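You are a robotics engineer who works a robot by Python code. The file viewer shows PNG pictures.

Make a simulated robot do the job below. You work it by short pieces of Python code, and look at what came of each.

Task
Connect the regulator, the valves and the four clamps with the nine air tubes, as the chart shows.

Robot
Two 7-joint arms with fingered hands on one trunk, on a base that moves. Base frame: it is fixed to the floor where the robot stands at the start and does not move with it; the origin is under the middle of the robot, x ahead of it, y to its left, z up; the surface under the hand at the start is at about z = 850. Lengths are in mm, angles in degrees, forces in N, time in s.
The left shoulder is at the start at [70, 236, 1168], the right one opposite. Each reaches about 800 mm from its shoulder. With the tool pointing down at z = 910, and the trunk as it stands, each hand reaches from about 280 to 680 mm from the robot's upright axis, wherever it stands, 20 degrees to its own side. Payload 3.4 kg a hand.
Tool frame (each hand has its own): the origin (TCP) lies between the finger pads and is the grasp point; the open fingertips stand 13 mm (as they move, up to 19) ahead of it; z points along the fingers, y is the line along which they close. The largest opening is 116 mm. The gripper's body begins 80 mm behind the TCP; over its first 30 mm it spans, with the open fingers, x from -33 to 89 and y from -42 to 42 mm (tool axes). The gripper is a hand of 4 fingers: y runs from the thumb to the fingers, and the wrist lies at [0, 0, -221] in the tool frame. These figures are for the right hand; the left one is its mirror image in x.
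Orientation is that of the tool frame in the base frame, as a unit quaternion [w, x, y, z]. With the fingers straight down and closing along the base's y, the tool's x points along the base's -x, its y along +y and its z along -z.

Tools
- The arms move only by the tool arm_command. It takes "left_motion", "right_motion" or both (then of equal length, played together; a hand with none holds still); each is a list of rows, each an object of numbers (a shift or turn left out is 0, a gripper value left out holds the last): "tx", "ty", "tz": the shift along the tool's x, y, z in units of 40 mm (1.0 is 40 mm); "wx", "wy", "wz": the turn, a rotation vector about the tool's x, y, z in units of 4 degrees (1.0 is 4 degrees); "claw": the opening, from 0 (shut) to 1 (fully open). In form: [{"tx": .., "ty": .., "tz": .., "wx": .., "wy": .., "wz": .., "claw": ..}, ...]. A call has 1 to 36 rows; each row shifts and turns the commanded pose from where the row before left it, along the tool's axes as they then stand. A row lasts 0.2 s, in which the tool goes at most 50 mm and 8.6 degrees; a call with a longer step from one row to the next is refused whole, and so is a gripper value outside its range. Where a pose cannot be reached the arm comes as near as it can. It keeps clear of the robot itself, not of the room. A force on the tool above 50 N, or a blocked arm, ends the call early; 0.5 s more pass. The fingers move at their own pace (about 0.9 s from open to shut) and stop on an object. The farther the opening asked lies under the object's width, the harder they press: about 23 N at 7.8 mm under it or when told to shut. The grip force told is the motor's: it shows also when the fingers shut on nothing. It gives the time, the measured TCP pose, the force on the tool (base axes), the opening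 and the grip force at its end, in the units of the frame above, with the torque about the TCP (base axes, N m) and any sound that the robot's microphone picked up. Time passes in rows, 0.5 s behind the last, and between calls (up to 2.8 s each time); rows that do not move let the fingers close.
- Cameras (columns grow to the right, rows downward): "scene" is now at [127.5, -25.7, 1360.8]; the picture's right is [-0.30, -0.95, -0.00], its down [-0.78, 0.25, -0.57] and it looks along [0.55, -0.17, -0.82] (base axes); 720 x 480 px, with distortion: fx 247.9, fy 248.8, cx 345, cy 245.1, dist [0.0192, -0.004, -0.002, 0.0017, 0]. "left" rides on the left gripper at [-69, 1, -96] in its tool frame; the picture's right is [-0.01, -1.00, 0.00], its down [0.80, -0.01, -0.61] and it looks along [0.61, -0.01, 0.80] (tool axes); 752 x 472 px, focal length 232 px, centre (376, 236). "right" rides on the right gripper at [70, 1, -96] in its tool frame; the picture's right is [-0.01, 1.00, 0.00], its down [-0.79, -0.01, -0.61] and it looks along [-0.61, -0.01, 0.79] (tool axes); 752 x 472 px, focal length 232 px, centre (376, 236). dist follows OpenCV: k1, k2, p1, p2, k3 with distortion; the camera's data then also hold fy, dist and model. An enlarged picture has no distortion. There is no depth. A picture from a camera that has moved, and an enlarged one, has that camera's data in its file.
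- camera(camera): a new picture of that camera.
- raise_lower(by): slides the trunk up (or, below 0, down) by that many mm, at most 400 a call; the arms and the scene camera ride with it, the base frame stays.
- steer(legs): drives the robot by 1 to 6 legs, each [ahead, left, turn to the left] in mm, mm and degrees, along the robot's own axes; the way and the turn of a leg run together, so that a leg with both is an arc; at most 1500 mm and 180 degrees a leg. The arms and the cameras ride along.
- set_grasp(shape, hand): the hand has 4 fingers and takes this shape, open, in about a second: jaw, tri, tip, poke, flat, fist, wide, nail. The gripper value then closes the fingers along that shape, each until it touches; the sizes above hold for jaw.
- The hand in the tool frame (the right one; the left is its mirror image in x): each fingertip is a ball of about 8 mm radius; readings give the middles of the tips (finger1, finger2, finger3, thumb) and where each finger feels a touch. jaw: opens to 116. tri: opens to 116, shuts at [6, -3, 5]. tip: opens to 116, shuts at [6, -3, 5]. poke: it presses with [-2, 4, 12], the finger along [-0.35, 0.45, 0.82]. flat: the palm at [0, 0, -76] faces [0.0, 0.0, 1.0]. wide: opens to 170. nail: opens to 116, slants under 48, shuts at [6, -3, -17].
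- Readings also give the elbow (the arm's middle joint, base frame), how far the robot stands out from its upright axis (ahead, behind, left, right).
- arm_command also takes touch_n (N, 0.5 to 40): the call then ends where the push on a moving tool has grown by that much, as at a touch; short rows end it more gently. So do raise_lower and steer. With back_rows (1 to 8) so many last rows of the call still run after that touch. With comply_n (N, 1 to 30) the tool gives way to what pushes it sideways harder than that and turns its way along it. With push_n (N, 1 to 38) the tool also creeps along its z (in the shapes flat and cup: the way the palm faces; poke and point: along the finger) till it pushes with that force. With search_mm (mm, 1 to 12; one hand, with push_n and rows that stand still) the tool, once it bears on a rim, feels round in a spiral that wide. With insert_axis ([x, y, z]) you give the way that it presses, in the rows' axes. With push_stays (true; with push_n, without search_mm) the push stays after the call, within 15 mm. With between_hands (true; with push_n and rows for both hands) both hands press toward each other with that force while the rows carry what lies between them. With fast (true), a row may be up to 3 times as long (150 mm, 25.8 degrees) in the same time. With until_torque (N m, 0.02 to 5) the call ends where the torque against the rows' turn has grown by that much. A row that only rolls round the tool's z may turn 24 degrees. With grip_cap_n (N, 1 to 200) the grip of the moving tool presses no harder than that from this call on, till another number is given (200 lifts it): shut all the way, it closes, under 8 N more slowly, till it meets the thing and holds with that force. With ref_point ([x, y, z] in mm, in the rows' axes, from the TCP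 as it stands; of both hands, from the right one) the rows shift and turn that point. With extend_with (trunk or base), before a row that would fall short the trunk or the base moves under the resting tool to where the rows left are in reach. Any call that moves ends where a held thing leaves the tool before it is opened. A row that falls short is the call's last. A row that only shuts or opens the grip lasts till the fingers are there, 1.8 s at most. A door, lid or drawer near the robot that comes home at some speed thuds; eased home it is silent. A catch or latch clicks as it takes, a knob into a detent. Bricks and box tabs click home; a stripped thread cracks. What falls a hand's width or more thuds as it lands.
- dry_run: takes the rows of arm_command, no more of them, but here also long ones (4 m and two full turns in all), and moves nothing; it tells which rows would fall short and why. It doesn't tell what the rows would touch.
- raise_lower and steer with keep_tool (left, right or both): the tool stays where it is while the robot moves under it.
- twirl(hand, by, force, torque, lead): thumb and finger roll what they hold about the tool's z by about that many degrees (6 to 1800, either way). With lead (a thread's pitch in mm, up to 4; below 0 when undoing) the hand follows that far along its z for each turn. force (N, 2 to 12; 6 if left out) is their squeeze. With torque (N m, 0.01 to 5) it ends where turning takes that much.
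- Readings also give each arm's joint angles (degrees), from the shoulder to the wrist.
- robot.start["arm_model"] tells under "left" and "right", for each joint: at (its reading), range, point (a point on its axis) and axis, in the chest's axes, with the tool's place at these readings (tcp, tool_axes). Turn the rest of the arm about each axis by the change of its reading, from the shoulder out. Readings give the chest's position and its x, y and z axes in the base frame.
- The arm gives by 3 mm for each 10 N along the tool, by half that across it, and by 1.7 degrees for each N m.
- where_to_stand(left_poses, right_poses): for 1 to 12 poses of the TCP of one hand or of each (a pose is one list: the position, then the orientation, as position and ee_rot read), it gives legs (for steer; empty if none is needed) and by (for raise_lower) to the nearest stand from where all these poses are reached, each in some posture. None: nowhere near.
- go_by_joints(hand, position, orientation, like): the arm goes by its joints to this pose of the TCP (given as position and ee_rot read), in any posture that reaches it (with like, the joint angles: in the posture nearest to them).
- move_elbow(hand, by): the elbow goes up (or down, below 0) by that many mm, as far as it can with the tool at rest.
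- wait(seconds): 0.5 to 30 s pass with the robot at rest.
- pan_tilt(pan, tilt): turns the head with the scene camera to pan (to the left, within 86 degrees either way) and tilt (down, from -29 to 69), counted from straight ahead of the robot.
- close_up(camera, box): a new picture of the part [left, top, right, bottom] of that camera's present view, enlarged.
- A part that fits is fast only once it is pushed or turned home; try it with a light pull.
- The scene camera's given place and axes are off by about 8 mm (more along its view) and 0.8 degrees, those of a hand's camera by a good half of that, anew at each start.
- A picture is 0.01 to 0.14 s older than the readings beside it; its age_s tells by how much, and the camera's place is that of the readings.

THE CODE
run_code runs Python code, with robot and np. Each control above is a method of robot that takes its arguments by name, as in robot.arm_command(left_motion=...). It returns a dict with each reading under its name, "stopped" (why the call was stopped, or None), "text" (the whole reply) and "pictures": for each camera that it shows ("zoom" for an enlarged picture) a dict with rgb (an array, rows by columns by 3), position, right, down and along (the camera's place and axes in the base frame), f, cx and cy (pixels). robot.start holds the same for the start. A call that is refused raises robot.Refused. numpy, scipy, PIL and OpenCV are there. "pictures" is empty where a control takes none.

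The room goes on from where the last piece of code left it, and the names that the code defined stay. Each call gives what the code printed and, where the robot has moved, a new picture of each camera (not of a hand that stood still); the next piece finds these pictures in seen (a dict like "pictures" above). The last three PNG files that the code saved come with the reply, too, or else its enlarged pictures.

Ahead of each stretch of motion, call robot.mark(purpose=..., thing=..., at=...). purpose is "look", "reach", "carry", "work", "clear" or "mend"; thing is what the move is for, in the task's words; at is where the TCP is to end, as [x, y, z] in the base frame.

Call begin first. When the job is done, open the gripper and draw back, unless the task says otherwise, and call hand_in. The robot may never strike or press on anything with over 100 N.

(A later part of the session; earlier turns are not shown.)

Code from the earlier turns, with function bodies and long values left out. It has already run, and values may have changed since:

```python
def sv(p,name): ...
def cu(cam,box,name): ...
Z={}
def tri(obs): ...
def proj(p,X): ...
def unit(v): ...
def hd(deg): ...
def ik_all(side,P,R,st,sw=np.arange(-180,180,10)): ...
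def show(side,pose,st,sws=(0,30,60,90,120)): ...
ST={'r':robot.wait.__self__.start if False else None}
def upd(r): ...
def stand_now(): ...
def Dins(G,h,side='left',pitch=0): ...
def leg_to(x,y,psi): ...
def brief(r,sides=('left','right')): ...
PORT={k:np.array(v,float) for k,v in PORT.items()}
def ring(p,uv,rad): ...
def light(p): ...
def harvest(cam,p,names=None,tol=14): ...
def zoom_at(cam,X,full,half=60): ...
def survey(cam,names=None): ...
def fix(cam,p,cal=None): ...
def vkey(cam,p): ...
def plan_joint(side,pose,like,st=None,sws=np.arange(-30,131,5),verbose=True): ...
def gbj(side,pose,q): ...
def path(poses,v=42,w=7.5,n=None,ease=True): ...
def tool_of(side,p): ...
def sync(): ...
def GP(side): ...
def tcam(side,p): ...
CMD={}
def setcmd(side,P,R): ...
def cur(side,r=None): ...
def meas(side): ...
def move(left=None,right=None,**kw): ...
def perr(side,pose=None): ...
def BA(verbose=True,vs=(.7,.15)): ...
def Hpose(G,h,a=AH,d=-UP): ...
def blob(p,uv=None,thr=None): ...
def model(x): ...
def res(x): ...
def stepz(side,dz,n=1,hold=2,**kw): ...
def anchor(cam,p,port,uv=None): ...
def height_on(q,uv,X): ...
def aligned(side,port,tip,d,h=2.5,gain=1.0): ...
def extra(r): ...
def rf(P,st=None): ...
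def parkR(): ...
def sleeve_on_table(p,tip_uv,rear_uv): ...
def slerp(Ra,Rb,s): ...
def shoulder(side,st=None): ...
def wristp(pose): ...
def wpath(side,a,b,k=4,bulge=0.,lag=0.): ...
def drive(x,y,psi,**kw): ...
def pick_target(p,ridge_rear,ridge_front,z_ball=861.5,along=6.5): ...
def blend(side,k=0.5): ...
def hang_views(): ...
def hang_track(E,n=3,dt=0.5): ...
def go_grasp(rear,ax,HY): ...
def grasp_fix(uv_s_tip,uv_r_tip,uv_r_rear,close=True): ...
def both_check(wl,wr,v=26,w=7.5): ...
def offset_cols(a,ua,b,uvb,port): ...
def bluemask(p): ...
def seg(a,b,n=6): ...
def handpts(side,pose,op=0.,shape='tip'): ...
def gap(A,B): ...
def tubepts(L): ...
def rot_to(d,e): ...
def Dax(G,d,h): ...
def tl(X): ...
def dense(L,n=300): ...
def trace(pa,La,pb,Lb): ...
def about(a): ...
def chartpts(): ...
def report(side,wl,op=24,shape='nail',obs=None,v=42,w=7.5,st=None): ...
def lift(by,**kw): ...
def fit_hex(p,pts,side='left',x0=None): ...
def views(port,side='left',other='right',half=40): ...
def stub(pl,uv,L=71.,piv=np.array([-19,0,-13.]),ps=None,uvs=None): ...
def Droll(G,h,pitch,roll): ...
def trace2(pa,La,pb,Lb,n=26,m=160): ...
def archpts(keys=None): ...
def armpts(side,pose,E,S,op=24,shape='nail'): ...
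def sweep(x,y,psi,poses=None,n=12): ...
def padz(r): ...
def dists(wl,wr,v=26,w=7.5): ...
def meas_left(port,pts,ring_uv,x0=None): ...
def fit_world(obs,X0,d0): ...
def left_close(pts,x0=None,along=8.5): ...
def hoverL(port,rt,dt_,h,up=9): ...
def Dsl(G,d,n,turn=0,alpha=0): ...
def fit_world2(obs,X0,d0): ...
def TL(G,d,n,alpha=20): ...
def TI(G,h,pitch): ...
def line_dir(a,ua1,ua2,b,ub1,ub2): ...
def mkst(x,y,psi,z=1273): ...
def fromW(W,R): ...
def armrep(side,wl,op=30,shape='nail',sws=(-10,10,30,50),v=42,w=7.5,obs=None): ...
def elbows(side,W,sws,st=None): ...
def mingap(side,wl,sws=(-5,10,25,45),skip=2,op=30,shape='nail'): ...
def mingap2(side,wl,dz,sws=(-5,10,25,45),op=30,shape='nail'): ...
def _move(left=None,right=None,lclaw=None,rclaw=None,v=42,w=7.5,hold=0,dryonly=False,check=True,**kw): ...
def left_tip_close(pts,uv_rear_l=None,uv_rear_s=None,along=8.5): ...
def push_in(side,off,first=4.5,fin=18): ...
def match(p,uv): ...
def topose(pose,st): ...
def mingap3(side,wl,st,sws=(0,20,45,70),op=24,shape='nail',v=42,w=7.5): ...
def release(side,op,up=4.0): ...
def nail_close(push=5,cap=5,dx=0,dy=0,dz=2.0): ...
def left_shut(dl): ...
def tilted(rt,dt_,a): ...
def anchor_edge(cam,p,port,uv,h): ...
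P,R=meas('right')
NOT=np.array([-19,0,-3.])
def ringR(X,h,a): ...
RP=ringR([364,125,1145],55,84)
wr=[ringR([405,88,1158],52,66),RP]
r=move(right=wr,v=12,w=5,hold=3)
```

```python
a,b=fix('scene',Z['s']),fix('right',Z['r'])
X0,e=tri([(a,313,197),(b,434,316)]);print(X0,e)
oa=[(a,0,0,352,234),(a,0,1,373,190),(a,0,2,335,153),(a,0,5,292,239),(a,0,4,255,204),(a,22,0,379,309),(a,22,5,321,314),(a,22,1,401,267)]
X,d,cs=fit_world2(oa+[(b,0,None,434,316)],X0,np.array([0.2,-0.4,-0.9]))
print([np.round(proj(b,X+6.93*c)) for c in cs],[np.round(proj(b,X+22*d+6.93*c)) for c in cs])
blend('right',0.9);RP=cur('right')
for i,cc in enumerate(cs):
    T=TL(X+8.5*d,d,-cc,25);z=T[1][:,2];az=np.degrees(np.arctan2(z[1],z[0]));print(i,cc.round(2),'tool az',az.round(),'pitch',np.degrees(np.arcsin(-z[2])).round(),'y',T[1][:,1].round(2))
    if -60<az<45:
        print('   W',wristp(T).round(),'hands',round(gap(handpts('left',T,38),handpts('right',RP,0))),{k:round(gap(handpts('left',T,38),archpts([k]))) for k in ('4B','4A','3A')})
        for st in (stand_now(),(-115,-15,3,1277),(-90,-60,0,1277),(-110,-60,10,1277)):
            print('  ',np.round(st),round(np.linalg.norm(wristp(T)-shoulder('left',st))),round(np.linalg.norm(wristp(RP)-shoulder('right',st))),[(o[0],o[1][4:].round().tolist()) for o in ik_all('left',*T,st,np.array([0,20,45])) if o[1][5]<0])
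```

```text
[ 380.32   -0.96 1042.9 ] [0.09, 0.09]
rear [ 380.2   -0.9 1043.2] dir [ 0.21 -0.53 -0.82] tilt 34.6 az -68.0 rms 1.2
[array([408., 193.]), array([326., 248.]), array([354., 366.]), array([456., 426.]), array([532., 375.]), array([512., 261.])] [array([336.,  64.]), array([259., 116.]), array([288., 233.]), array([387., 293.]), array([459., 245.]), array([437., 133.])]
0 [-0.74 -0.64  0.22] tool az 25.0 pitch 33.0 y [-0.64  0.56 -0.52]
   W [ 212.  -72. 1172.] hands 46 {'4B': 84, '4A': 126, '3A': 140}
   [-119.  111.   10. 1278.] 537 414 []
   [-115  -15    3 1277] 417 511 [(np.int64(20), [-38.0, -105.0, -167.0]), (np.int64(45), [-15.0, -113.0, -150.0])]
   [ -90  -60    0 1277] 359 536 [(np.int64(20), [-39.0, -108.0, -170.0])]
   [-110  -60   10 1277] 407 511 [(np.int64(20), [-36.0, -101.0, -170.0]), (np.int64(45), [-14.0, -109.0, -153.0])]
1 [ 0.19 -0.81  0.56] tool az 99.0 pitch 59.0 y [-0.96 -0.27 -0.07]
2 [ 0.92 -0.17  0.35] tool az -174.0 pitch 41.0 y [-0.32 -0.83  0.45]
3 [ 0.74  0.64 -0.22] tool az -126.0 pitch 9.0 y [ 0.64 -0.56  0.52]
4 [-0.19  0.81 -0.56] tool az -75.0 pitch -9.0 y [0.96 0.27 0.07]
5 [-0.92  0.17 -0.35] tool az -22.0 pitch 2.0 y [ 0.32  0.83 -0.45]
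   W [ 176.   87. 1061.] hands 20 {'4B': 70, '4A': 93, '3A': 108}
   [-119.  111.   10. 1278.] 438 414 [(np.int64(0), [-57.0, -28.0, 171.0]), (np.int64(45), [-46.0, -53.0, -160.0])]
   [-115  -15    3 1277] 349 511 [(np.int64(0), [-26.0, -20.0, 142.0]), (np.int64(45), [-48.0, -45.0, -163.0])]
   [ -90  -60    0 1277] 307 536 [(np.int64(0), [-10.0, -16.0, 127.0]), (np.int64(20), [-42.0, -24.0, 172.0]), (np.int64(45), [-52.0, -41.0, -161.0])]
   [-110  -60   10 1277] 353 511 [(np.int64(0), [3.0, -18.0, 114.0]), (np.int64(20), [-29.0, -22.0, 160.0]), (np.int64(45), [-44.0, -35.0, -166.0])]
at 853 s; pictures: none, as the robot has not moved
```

```python
P,R=cur('left')
def trypath(k,al,dd=None,show_=True):
    dd=d if dd is None else dd
    n=-unit((1-k)*cs[5]+k*cs[0]);T=TL(X+8.5*d,dd,n,al);z=T[1][:,2]
    wl=[(np.array([285,120,1030.]),slerp(R,T[1],0.5)),(T[0]-45*z,T[1]),T]
    print('k',k,'al',al,'az',np.degrees(np.arctan2(z[1],z[0])).round(),'pitch',np.degrees(np.arcsin(-z[2])).round(),'hands',round(min(gap(handpts('left',p,38),handpts('right',RP,0)) for p in path([cur('left')]+wl,25,6))),'loops',round(min(gap(handpts('left',p,38),archpts()) for p in path([cur('left')]+wl,25,6))),[(int(o[0]),o[1][4:].round().tolist()) for o in ik_all('left',*T,stand_now(),np.array([-20,0,20])) if o[1][5]<0])
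    move(left=wl,v=25,w=6,dryonly=True);return wl
for k,al in ((0,25),(0,32),(0.1,32),(0.5,30)): trypath(k,al)
```

```text
k 0 al 25 az -22.0 pitch 2.0 hands 20 loops 29 [(-20, [-52.0, -17.0, 150.0]), (0, [-57.0, -28.0, 171.0])]
13 rows; left hand would fall short: row 13 (row 13: the arm would meet the robot's body; short by 10.0 mm and 0.0 degrees; another posture of the arm reaches the last pose; with extend_with the robot looks for a place from which the rows are in reach)
k 0 al 32 az -25.0 pitch 8.0 hands 9 loops 28 [(-20, [-27.0, -25.0, 125.0]), (0, [-35.0, -32.0, 151.0]), (20, [-37.0, -41.0, 170.0])]
13 rows; every row is in reach
k 0.1 al 32 az -21.0 pitch 10.0 hands 12 loops 28 [(-20, [-38.0, -29.0, 138.0]), (0, [-40.0, -38.0, 158.0])]
13 rows; every row is in reach
k 0.5 al 30 az -2.0 pitch 20.0 hands 29 loops 31 [(20, [-41.0, -74.0, -171.0])]
14 rows; left hand would fall short: row 10, 11, 12, 13, 14 (row 10: the arm would meet the robot's body; short by 24.0 mm and 3.0 degrees; another posture of the arm reaches the last pose; with extend_with the robot looks for a place from which the rows are in reach)
at 853 s; pictures: scene
```

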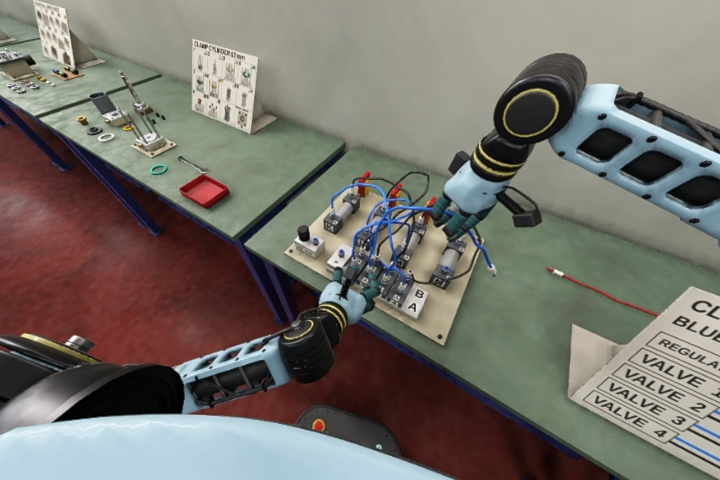

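```python
st3=(-122,-15,3)
sweep(*st3)
print(topose(cur('left'),st3+(1277,))[0].round())
keep=cur('right')
r=drive(*st3,keep_tool='right');CMD['right']=meas('right');brief(r);print(meas('right')[0]-keep[0])
fs=robot.camera(camera='scene')['pictures']['scene'];Z['s']=zoom_at('scene',X+10*d,fs,16);sv(Z['s'],'a.png')
Z['r']=cu('right',[195,5,270,60],'b.png')
```

```text
left chart 275.0 loops 49.0 lowest 971.0
right chart 150.0 loops 77.0 lowest 1125.0
[276.  68. 989.]
t 856.5 stopped: None | base [-125.9, -17.0, 3.0] chest z 1277.5
  left [274.7, 66.7, 989.0] F [-0.1, -0.1, 0.1] w 22.3 gf 0.0 q [ -5.  32. -53. 137. -33. -66. 141.] E [ -79.  350. 1034.]
  right [353.9, 113.4, 1138.8] F [-0.2, -0.7, -0.3] w 0.2 gf 22.9 q [ 97.  -4. -84.  65.  92. -93. -72.] E [ 221. -187. 1316.]
  > stops so far: 1, the hardest at 51 N
[ 0.78  2.16 -2.01]
at 857 s; pictures: scene, left, a.png, b.png
```

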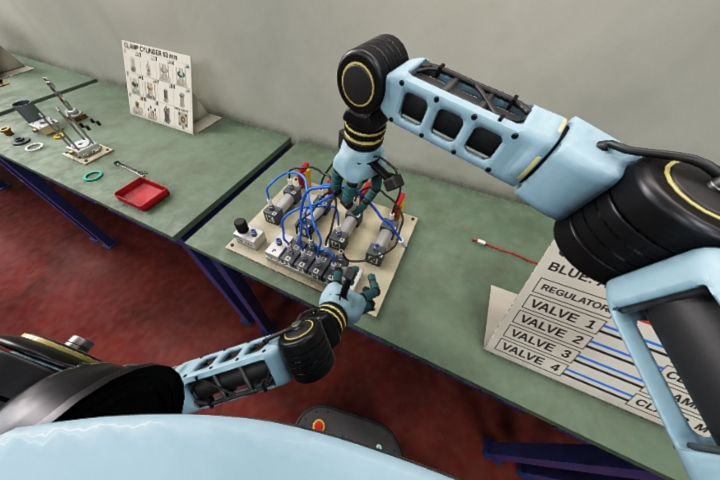

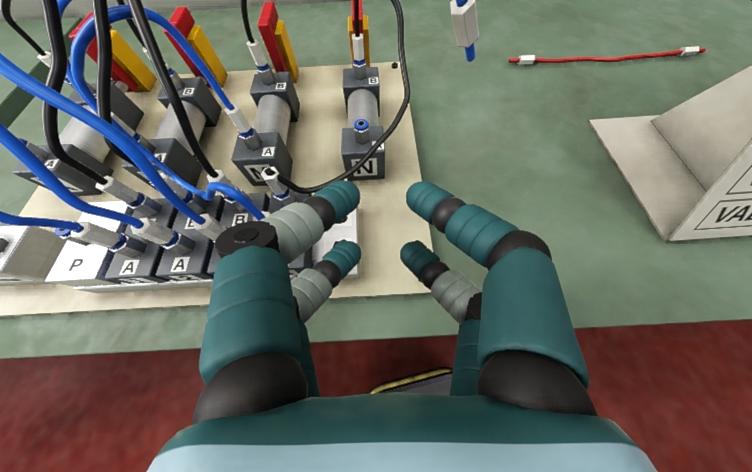

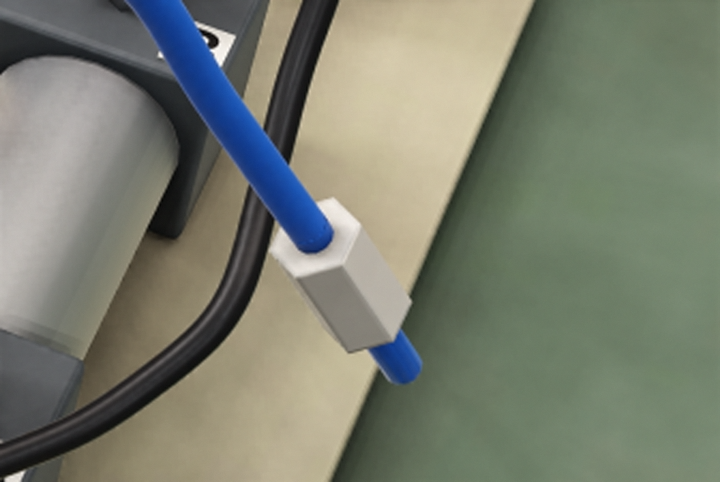

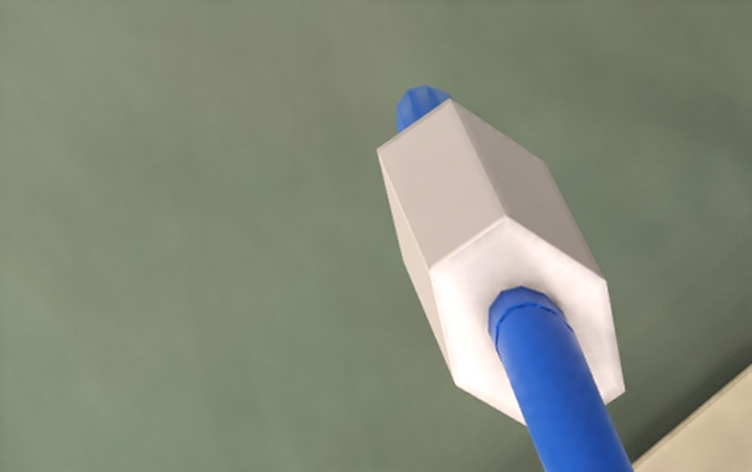

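```python
a,b=fix('scene',Z['s']),fix('right',Z['r'])
X0,e=tri([(a,316,238),(b,529,323)]);print(X0,e)
oa=[(a,0,0,343,266),(a,0,1,361,226),(a,0,2,333,197),(a,0,5,297,279),(a,0,4,270,251),(a,22,0,392,341),(a,22,5,349,352),(a,22,1,412,302)]
X,d,cs=fit_world2(oa+[(b,0,None,529,323)],X0,d)
print(proj(fix('left',seen['left']),X),proj(fix('left',seen['left']),X+22*d),proj(fix('left',seen['left']),X+37.7*d))
blend('left',0.9);RP=cur('right');P,R=cur('left')
for i,cc in enumerate(cs):
    T=TL(X+8.5*d,d,-cc,25);z=T[1][:,2];print(i,cc.round(2),np.degrees(np.arctan2(z[1],z[0])).round())
ii=min(range(6),key=lambda i:np.linalg.norm(cs[i]-[-0.92,0.17,-0.35]))
for al in (22,25,28):
    T=TL(X+8.5*d,d,-cs[ii],al);z=T[1][:,2];wl=[(T[0]-45*z,slerp(R,T[1],0.9)),T]
    pp=path([cur('left')]+wl,22,6);print(al,'hands',round(min(gap(handpts('left',p,38),handpts('right',RP,0)) for p in pp)),'loops',round(min(gap(handpts('left',p,38),archpts()) for p in pp)));move(left=wl,v=22,w=6,dryonly=True)
print([ (p[1].T@(X-p[0])).round().tolist() for p in pp])
```

```text
[ 375.2     3.82 1038.05] [0.49, 0.49]
rear [ 375.5    3.8 1037.6] dir [ 0.2  -0.49 -0.84] tilt 32.3 az -68.0 rms 2.5
[465.48  -5.54] [470.31  31.19] [473.   51.7]
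0 [-0.71 -0.67  0.22] 28.0
1 [ 0.22 -0.82  0.53] 102.0
2 [ 0.94 -0.15  0.32] -175.0
3 [ 0.71  0.67 -0.22] -125.0
4 [-0.22  0.82 -0.53] -73.0
5 [-0.94  0.15 -0.32] -20.0
22 hands 31 loops 63
9 rows; every row is in reach
25 hands 25 loops 63
9 rows; every row is in reach
28 hands 20 loops 63
9 rows; every row is in reach
[[-96.0, -42.0, 74.0], [-82.0, -40.0, 79.0], [-57.0, -35.0, 83.0], [-33.0, -27.0, 82.0], [-14.0, -19.0, 75.0], [1.0, -10.0, 64.0], [9.0, -3.0, 50.0], [12.0, 0.0, 30.0], [12.0, 1.0, 10.0], [11.0, -0.0, 1.0]]
at 857 s; pictures: scene
```

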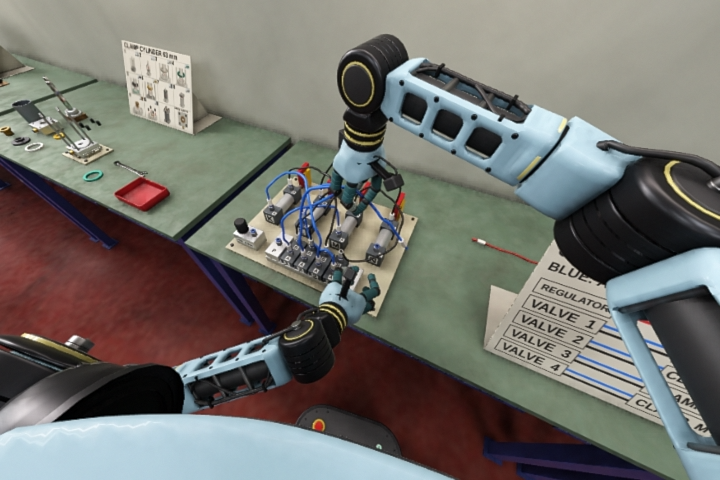

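```python
T=TL(X+8.5*d,d,-cs[ii],25);z=T[1][:,2];wl=[(T[0]-45*z,slerp(R,T[1],0.9)),T]
robot.mark(purpose='mend',thing='slipped end of the blue tube: take its sleeve with the left hand',at=[float(x) for x in T[0].round()])
r=move(left=wl,v=22,w=6,lclaw=36,hold=2);brief(r,['left']);perr('left')
Z['l']=cu('left',[336,210,426,300],'a.png')
```

```text
t 859.7 stopped: None | base [-125.9, -16.9, 3.0] chest z 1278.4
  left [377.1, 5.9, 1048.1] F [0.2, 0.5, 0.5] w 36.1 gf 0.0 q [ -8.   9. -35. 118. -30. -25. 147.] E [ -84.  247. 1004.]
  > left joints allow a turn about the tool's z of: [360.0, -70.0]
  > stops so far: 1, the hardest at 51 N
  err left [ 0.6 -2.8  0.2] [ 0.3 -0.2 -0.1]
at 860 s; pictures: scene, left, a.png
```

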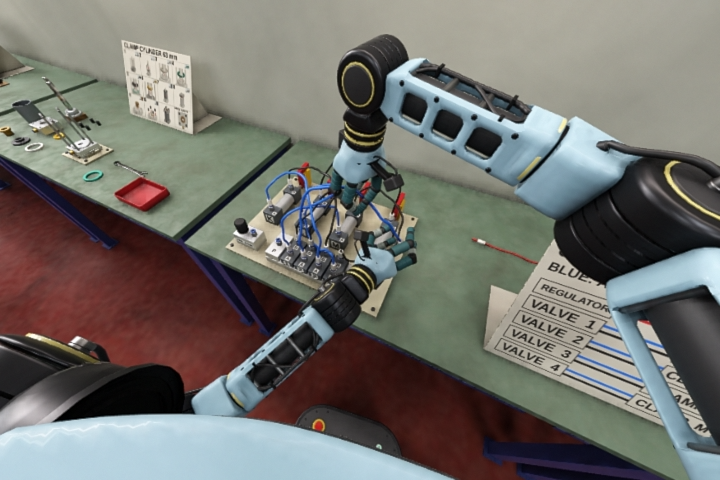

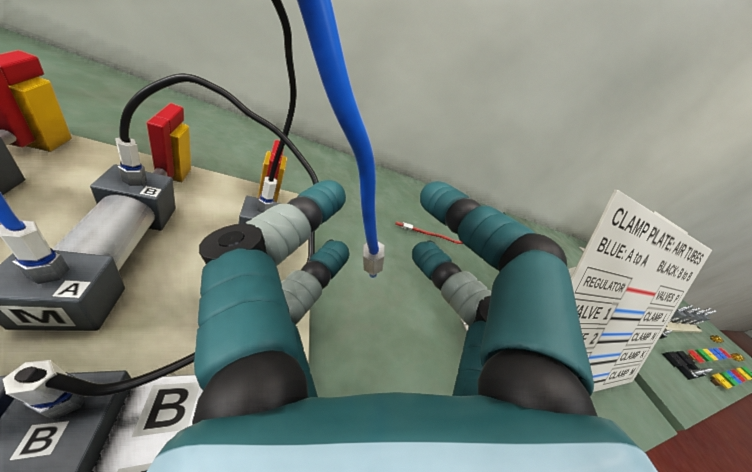

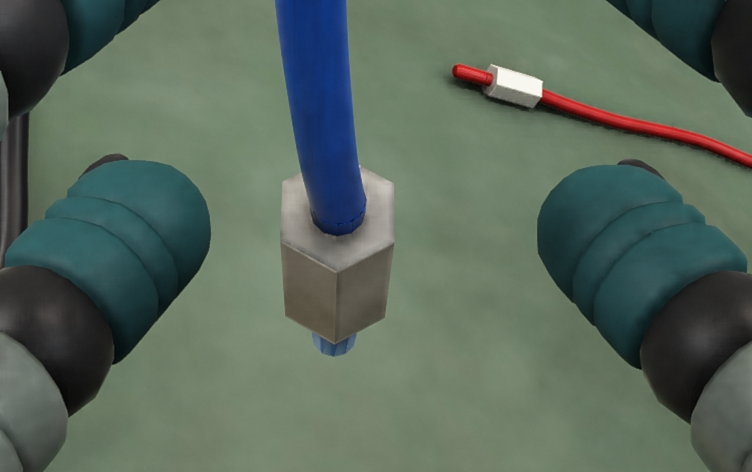

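```python
pts=[(0,0,337,271),(0,1,394,243),(0,2,393,184),(0,5,281,242),(0,4,282,182),(22,0,335,344),(22,1,386,317),(22,5,285,316)]
rt,dt_=fit_hex(Z['l'],pts,x0=[11,0,1,0,-25,0]);print(rt+8.5*dt_-np.array([18.8,-0.3,4.2]))
fs=robot.camera(camera='scene')['pictures']['scene'];Z['s']=zoom_at('scene',X+10*d,fs,16);sv(Z['s'],'a.png')
Z['r']=cu('right',[195,5,280,70],'b.png')
Pt,Rt=tool_of('left',Z['l']);Xl=Pt+Rt@rt;print(Xl,proj(fix('scene',Z['s']),Xl),proj(fix('right',Z['r']),Xl))
```

```text
rear [14.4  3.9  2.2] tip [49.   4.1 17. ] tip fwd tilt 23.2 side tilt 0.2 rms 0.6
[3.37 4.25 1.34]
[ 376.8     5.25 1034.12] [344.04 207.88] [486.94 298.45]
at 860 s; pictures: a.png, b.png
```

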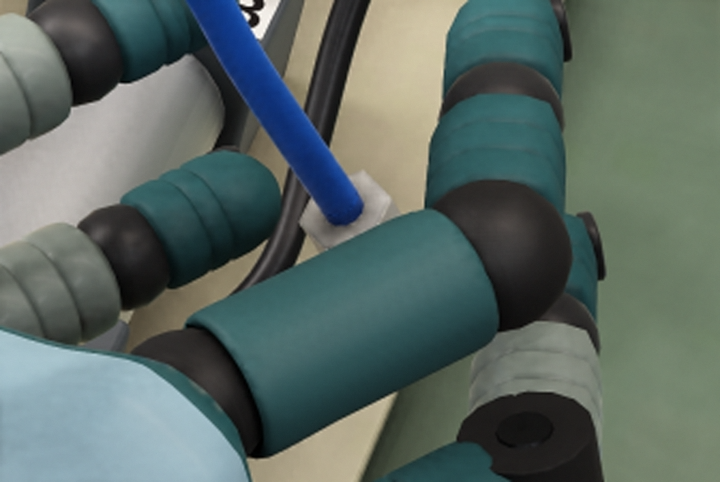

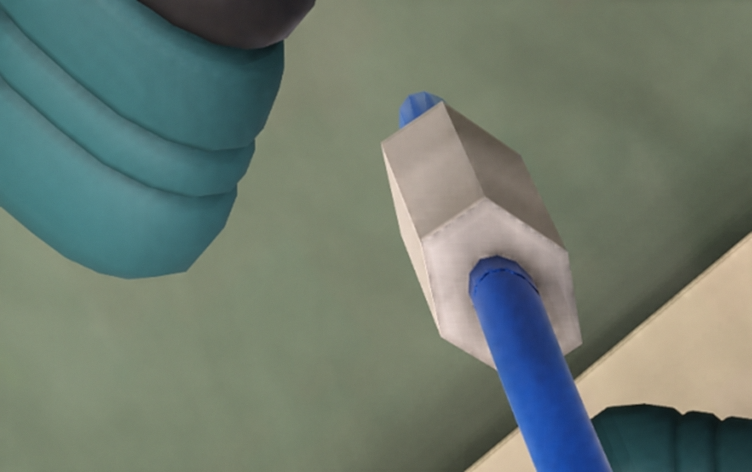

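```python
P,R=cur('left');r=move(left=[(P+R@np.array([3.0,4.0,1.3]),R)],check=False,v=3,lclaw=24)
left_shut(np.zeros(3))
```

```text
7.3 [None, [18.9, 6.4, 3.1], [19.2, -6.9, 2.6], None]
23.0 [None, [19.8, 6.4, 0.5], [20.1, -7.1, 0.7], None]
at 864 s; pictures: scene, left, a.png
```

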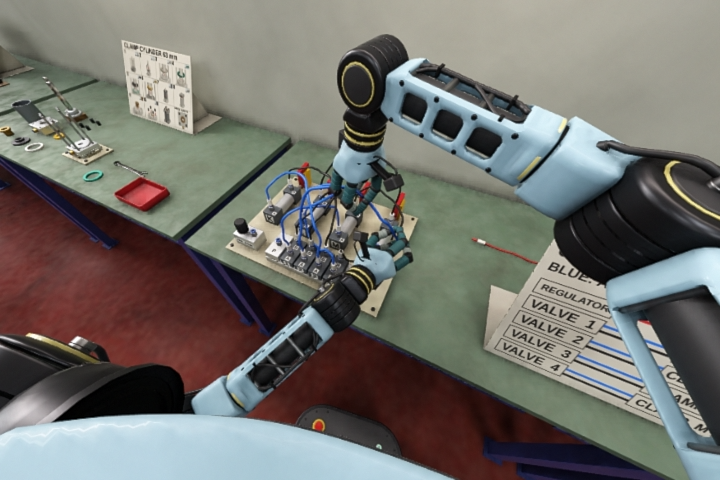

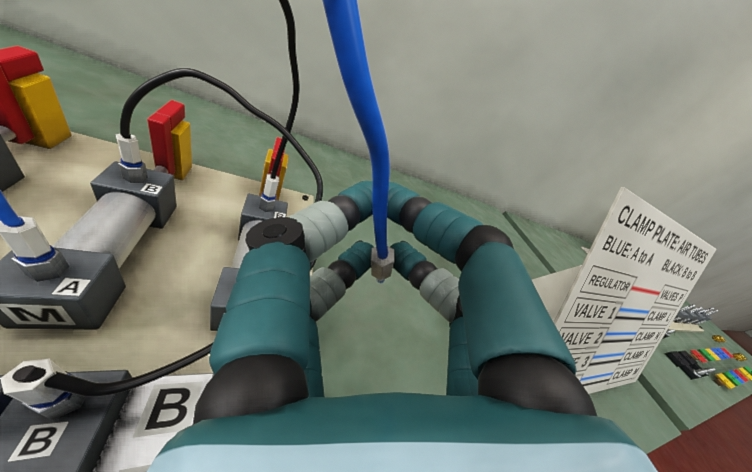

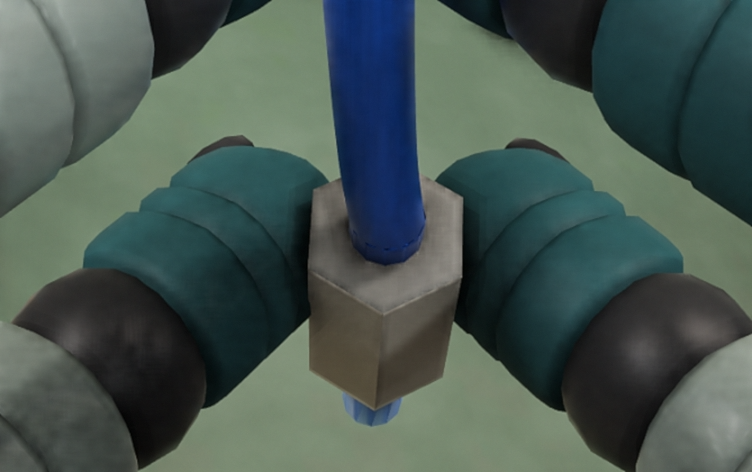

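```python
pts=[(0,0,383,314),(0,1,462,277),(0,2,463,198),(0,5,308,268),(0,4,314,190),(22,0,376,408),(22,1,444,376),(22,5,309,370)]
rt,dt_=fit_hex(Z['l'],pts,x0=[11,0,1,0,-25,0]);print(rt+8.5*dt_,ST['r']['left_fingertips'])
Z['r']=cu('right',[150,0,330,130],'b.png')
```

```text
rear [12.  -0.8 -3.7] tip [46.9 -1.1 10.6] tip fwd tilt 22.4 side tilt -0.3 rms 0.7
[19.89 -0.89 -0.46] [[-19.0, 6.8, 4.4], [18.1, 10.1, 4.0], [18.8, -11.4, 3.8], [-18.8, -2.5, 3.6]]
at 867 s; pictures: b.png
```

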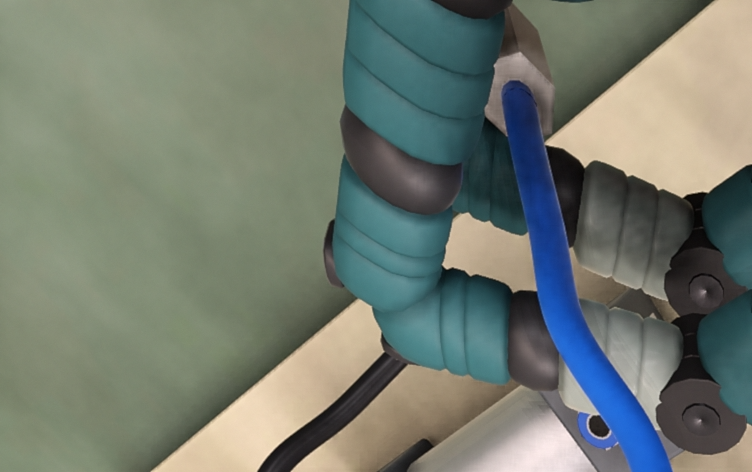

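```python
Z['l']=cu('left',[346,220,416,290],'a.png')
```

```text
at 867 s; pictures: a.png
```

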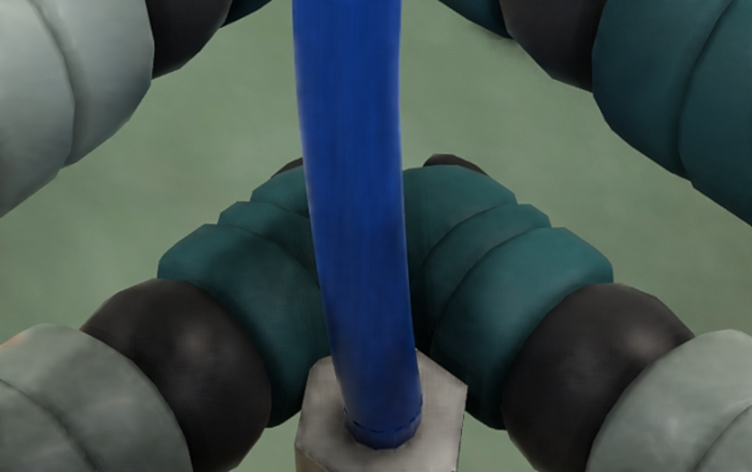

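```python
P,R=cur('left');r=move(left=[(P+R@np.array([0,0,-2.5]),R)],check=False,v=3,lclaw=27,hold=5);print(r['left_fingertips'])
Z['l']=cu('left',[346,220,416,290],'a.png')
```

```text
[[-19.3, 20.5, 5.4], [18.7, 20.8, 4.9], [19.2, -21.2, 5.1], [-19.4, -22.3, 4.7]]
at 868 s; pictures: scene, left, a.png
```

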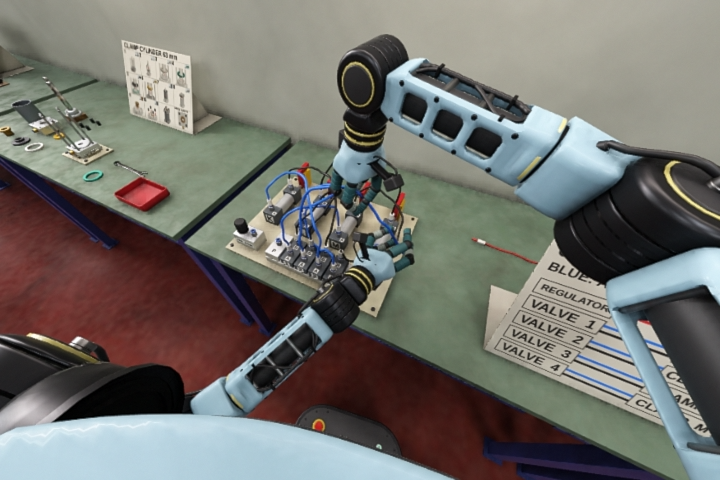

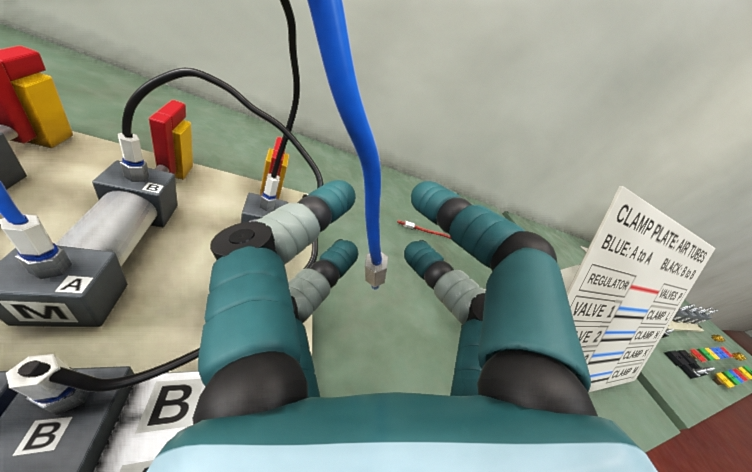

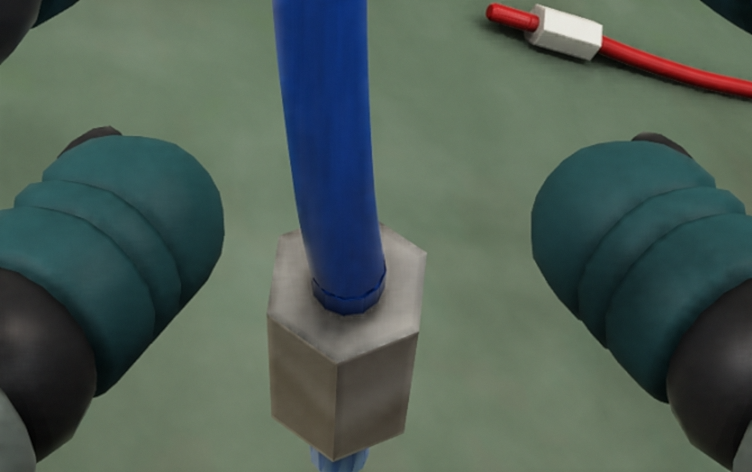

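```python
Z['l']=cu('left',[341,225,421,300],'a.png')
```

```text
at 868 s; pictures: a.png
```

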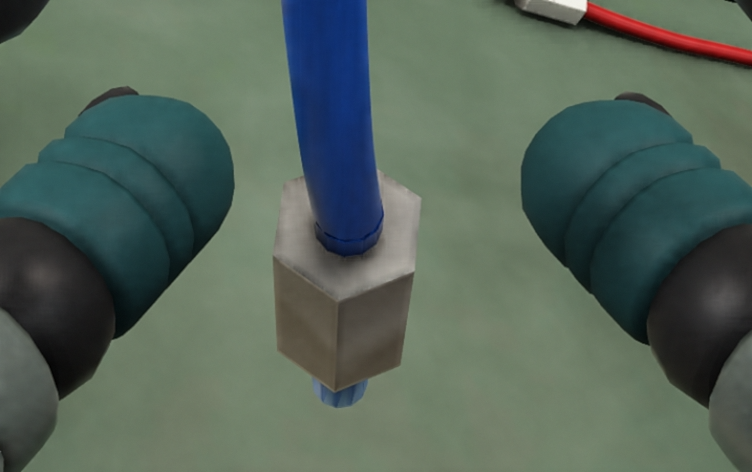

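```python
pts=[(0,0,338,302),(0,1,414,271),(0,2,421,199),(0,5,274,256),(0,4,284,183),(22,0,335,391),(22,1,401,364),(22,5,278,349)]
rt,dt_=fit_hex(Z['l'],pts,x0=[11,0,1,0,-25,0]);dl=rt+8.5*dt_-np.array([18.8,-0.3,4.8]);print(dl)
fs=robot.camera(camera='scene')['pictures']['scene'];Z['s']=zoom_at('scene',X+10*d,fs,16);sv(Z['s'],'a.png')
Pt,Rt=tool_of('left',Z['l']);Xl=Pt+Rt@rt;print(Xl,proj(fix('scene',Z['s']),Xl))
```

```text
rear [15.9  2.3 -4.7] tip [51.2  2.4  8.6] tip fwd tilt 20.7 side tilt 0.2 rms 0.4
[ 5.04  2.64 -6.52]
[ 369.98    8.44 1028.21] [306.11 261.79]
at 868 s; pictures: a.png
```

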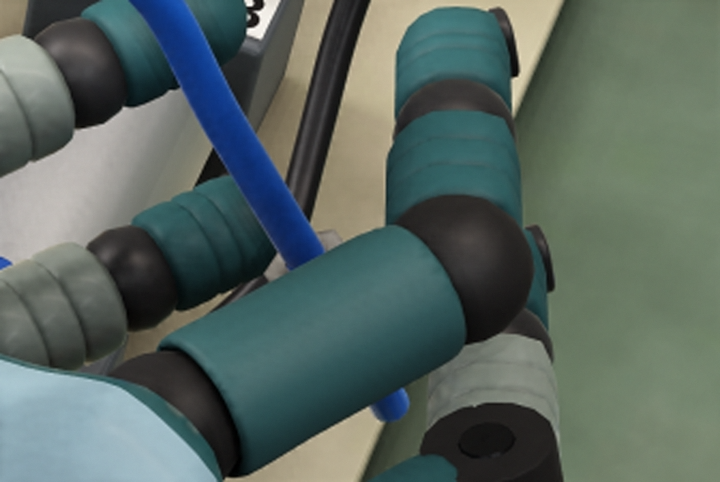

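```python
P,R=cur('left');r=move(left=[(P+R@dl,R)],check=False,v=4,lclaw=22,hold=1)
Z['l']=cu('left',[346,220,416,290],'a.png')
```

```text
at 869 s; pictures: scene, left, a.png
```

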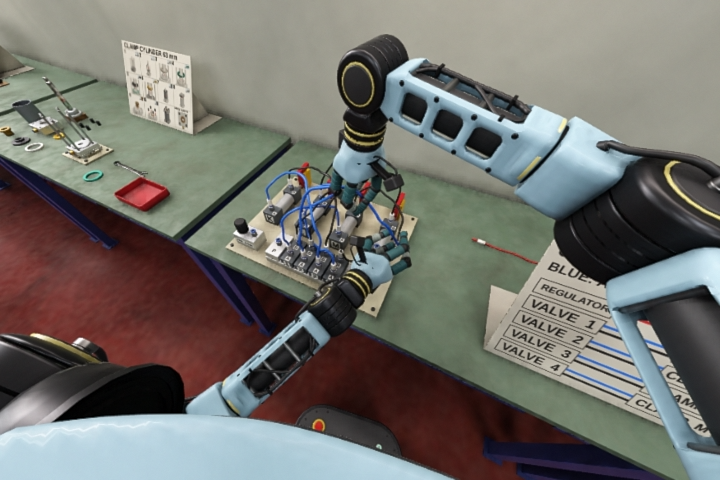

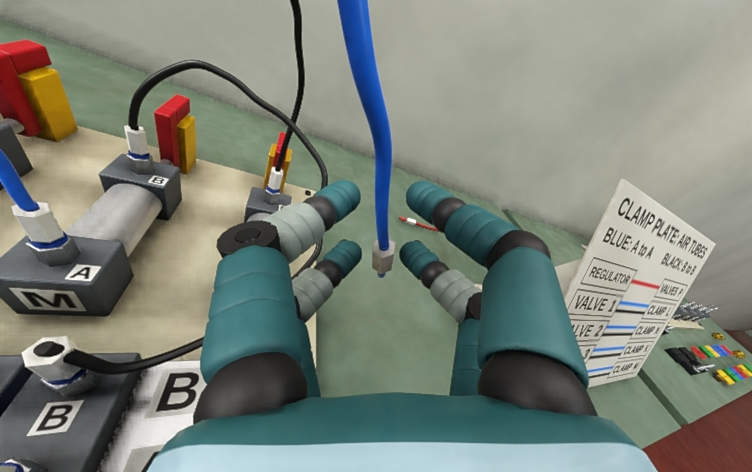

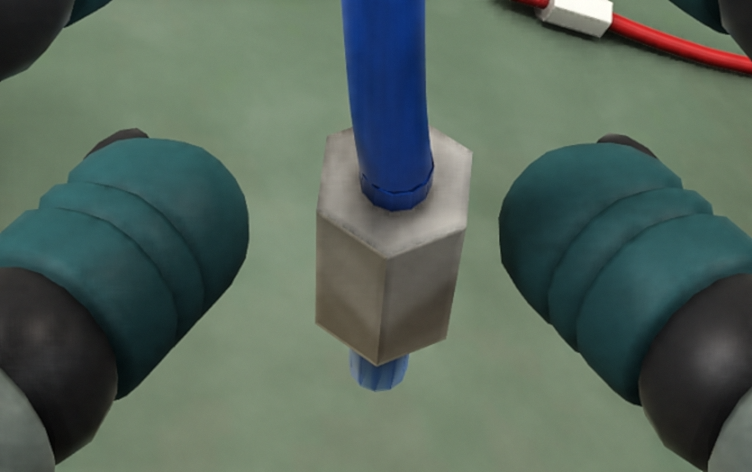

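```python
pts=[(0,0,388,258),(0,1,466,227),(0,2,472,153),(0,5,318,212),(0,4,328,137),(22,0,378,366),(22,1,446,338),(22,5,316,323)]
rt,dt_=fit_hex(Z['l'],pts,x0=[11,0,1,0,-25,0]);dl=rt+8.5*dt_-np.array([18.8,-0.3,4.8]);print(dl)
if np.abs(dl).max()<3: left_shut(dl if np.abs(dl[[0,2]]).max()>1.0 else np.zeros(3))
```

```text
rear [11.1 -1.7  1.4] tip [46.4 -1.6 14.7] tip fwd tilt 20.6 side tilt 0.2 rms 0.4
[ 0.24 -1.38 -0.4 ]
7.4 [None, [18.1, 7.5, 5.6], [19.0, -5.4, 3.7], None]
23.4 [None, [17.8, 7.6, 4.5], [19.0, -5.8, 3.8], None]
at 872 s; pictures: scene, left, a.png
```

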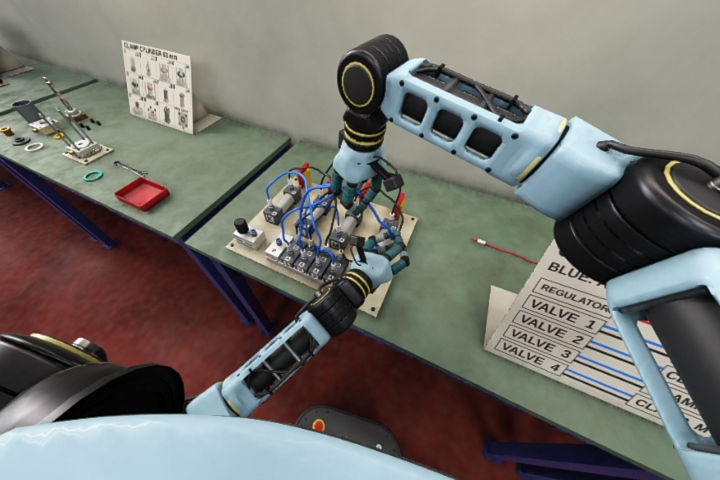

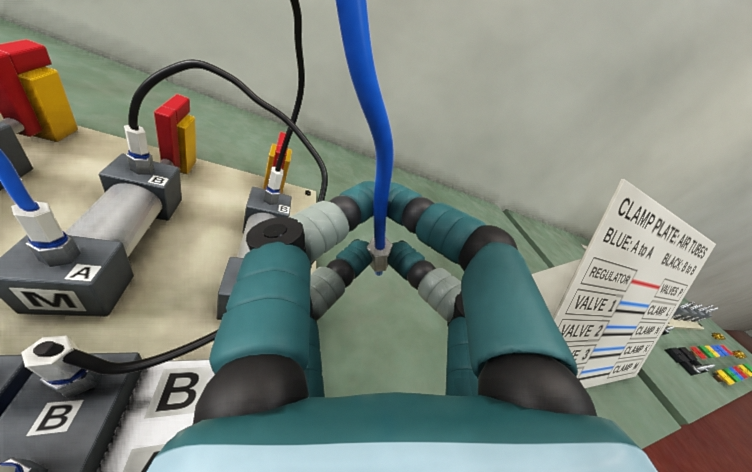

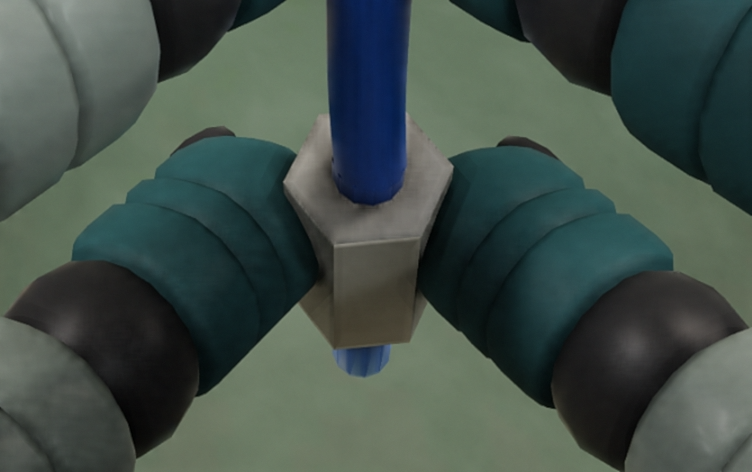

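```python
P,R=cur('right');pk=parkR();print(pk[0].round())
wr=[(P+[0,0,12],R),(P+[-3,-8,75],R),(np.array([340,-60,1290.]),slerp(R,pk[1],0.5)),pk]
mingap3('right',[cur('right')]+wr,stand_now(),sws=(70,95),op=45,shape='tip',v=30,w=6)
robot.mark(purpose='clear',thing='blue tube resting in the right hand',at=[float(x) for x in pk[0].round()])
move(right=wr,v=30,w=6,dryonly=True)
r=upd(robot.arm_command(right_motion=[{"claw":48/116},{"tz":0}]))
r=move(right=wr[:2],v=18,w=6);brief(r)
Z['l']=cu('left',[346,220,416,290],'a.png');Z['s1']=cu('scene',[260,120,460,300],'b.png')
```

```text
[ 331. -277. 1355.]
19 rows; chart [206. 209.] loops [72. 72.] wall 500 wrist 366 530
18 rows; every row is in reach
t 875.7 stopped: None | base [-125.9, -16.9, 3.0] chest z 1278.4
  left [370.5, 12.6, 1037.6] F [0.2, 0.2, 0.5] w 1.2 gf 22.9 q [-10.   9. -34. 118. -31. -22. 147.] E [ -91.  252. 1007.]
  right [350.2, 103.0, 1214.9] F [-0.6, 0.3, -0.8] w 48.1 gf 0.1 q [ 104.   -5.  -78.   61.   95. -100.  -73.] E [ 215. -182. 1350.]
  > left_touch: [-, [17.4, 7.1, 5.0], [18.6, -5.4, 3.3], -]
  > right joints allow a turn about the tool's z of: [250.0, -90.0]
  > stops so far: 1, the hardest at 51 N
at 876 s; pictures: scene, right, a.png, b.png
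```

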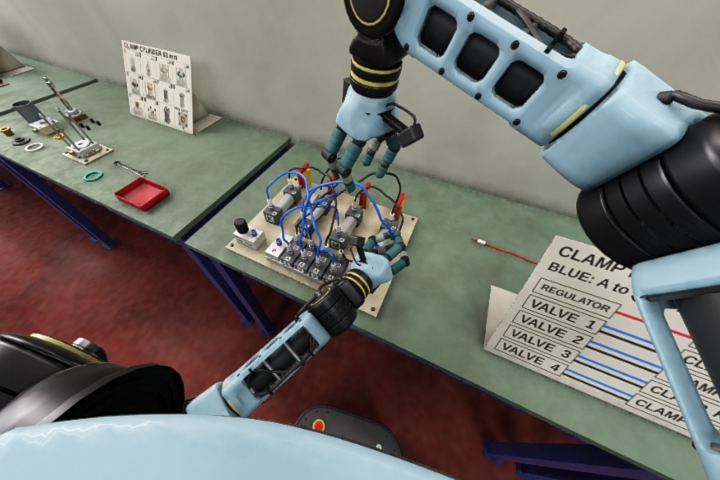

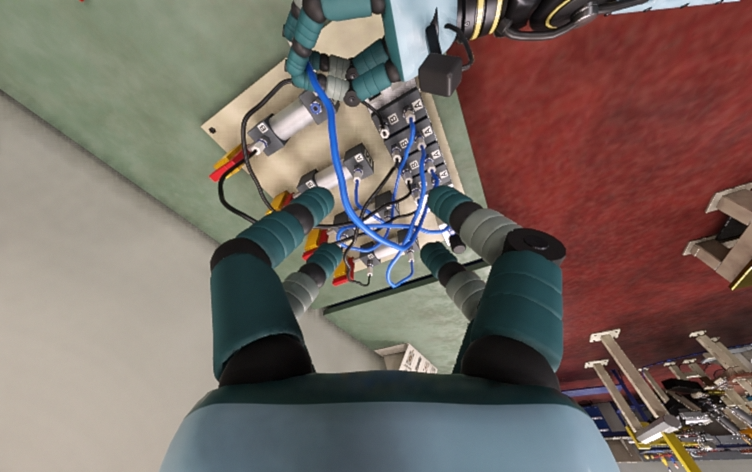

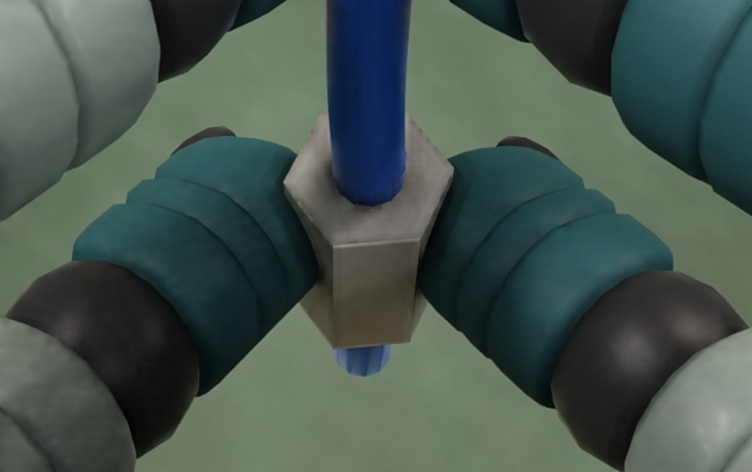

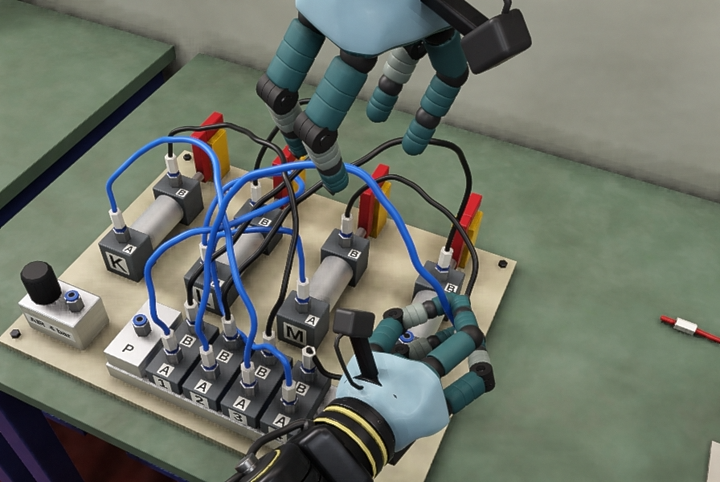

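```python
rt,dt_=fit_hex(Z['l'],[(0,0,420,237),(0,1,453,166),(0,2,408,115),(0,5,333,243),(0,4,284,181),(0,3,321,114),(22,0,409,342),(22,5,334,347)],x0=[11,0,1,0,-25,0]);print(rt+8.5*dt_)
blend('left',0.9);P,R=cur('left')
H=hoverL('NA',*tilted(rt,dt_,3),5,up=10);print(H[0].round())
wl=[(H[0]+[-12,-10,35],slerp(R,H[1],0.8)),H]
mingap3('left',[cur('left')]+wl,stand_now(),sws=(0,20,45),op=12,shape='tip',v=15,w=6)
robot.mark(purpose='carry',thing='blue tube end to clamp N port A',at=[float(x) for x in H[0].round()])
r=move(left=wl,v=15,w=6,hold=1);brief(r,['left']);perr('left')
Z['l']=cu('left',[346,230,416,310],'a.png')
fr=robot.camera(camera='right')['pictures']['right'];Z['r']=zoom_at('right',PORT['NA']+[0,0,20],fr,30);sv(Z['r'],'b.png')
```

```text
rear [11.7  0.4  3. ] tip [46.8 -0.2 16.9] tip fwd tilt 21.5 side tilt -0.9 rms 1.9
[19.65  0.25  6.17]
[432.  59. 988.]
10 rows; chart [232. 232. 232.] loops [22. 22. 22.] wall 463 wrist 349 404
t 879.1 stopped: None | base [-125.9, -16.9, 3.0] chest z 1277.6
  left [432.5, 58.6, 987.7] F [-0.1, -0.2, 0.4] w 1.2 gf 22.6 q [  6.  -1. -36. 104. -40. -58. 134.] E [ -20.  204. 1007.]
  > left_touch: [-, [18.4, 6.2, 4.4], [19.0, -5.8, 3.7], -]
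  > left joints allow a turn about the tool's z of: [360.0, -20.0]
  > stops so far: 1, the hardest at 51 N
  err left [ 0.2 -0.7  0.2] [-0.   0.  -0.2]
at 879 s; pictures: scene, left, a.png, b.png
```

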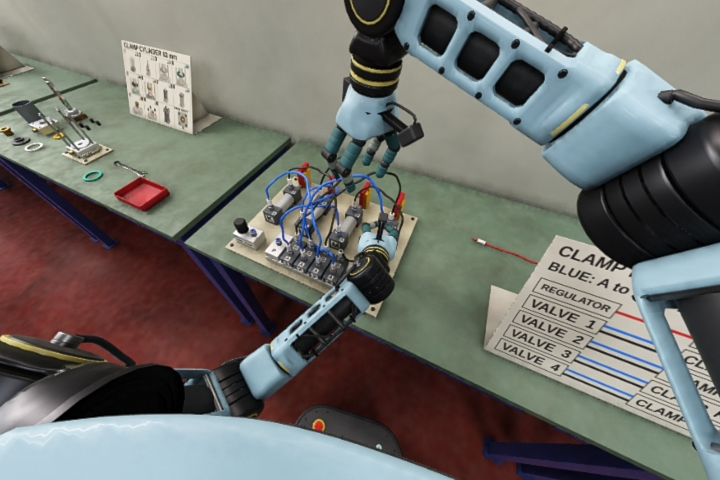

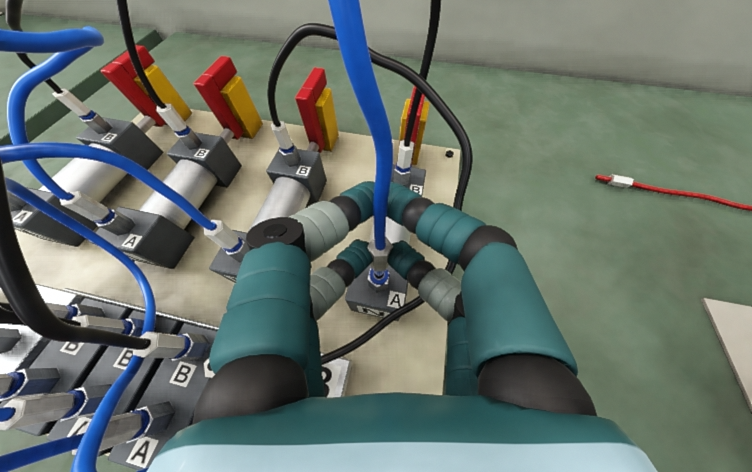

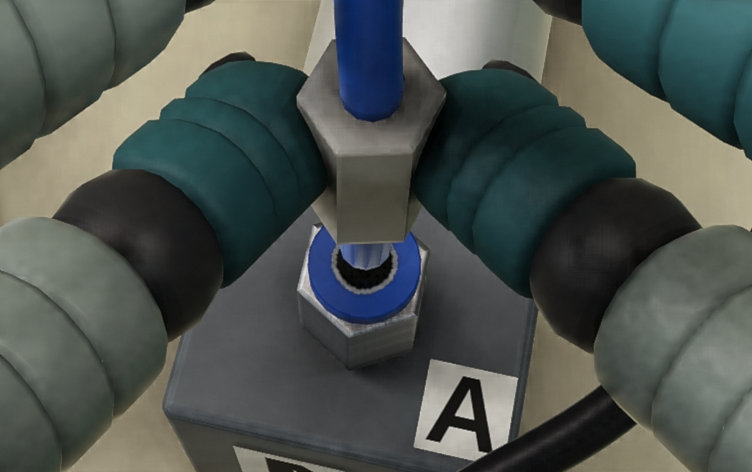

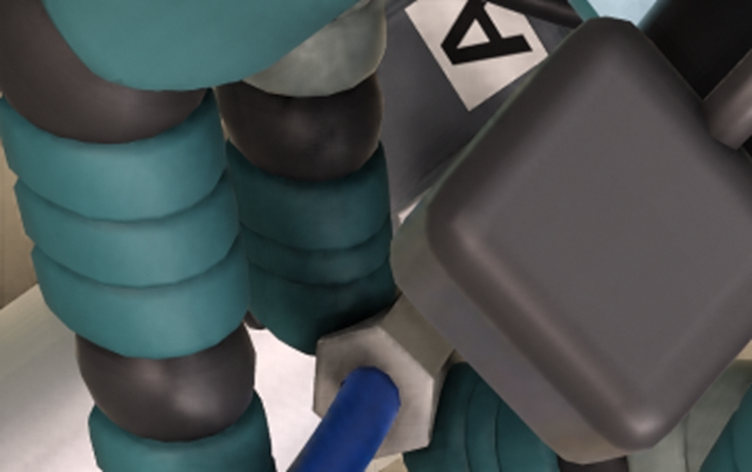

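```python
pts=[(0,0,412,154),(0,1,447,94),(0,2,406,40),(0,5,336,154),(0,4,297,96),(0,3,334,41),(22,0,405,241),(22,5,337,243)]
tipW,dW=meas_left('NA',pts,(365,263),x0=[11,0,1,0,-24,0]);print(proj(anchor('left',Z['l'],'NA',(365,263)),tipW))
```

```text
rear [11.1  0.3  2. ] tip [45.8 -0.4 16.5] tip fwd tilt 22.6 side tilt -1.1 rms 0.7
anchor shift [-0.28  0.02 -0.09] tip [-1.33 -0.32 11.56] dir [-0.04 -0.01 -1.  ] tilt 2.1
[367.95 242.81]
at 879 s; pictures: none, as the robot has not moved
```

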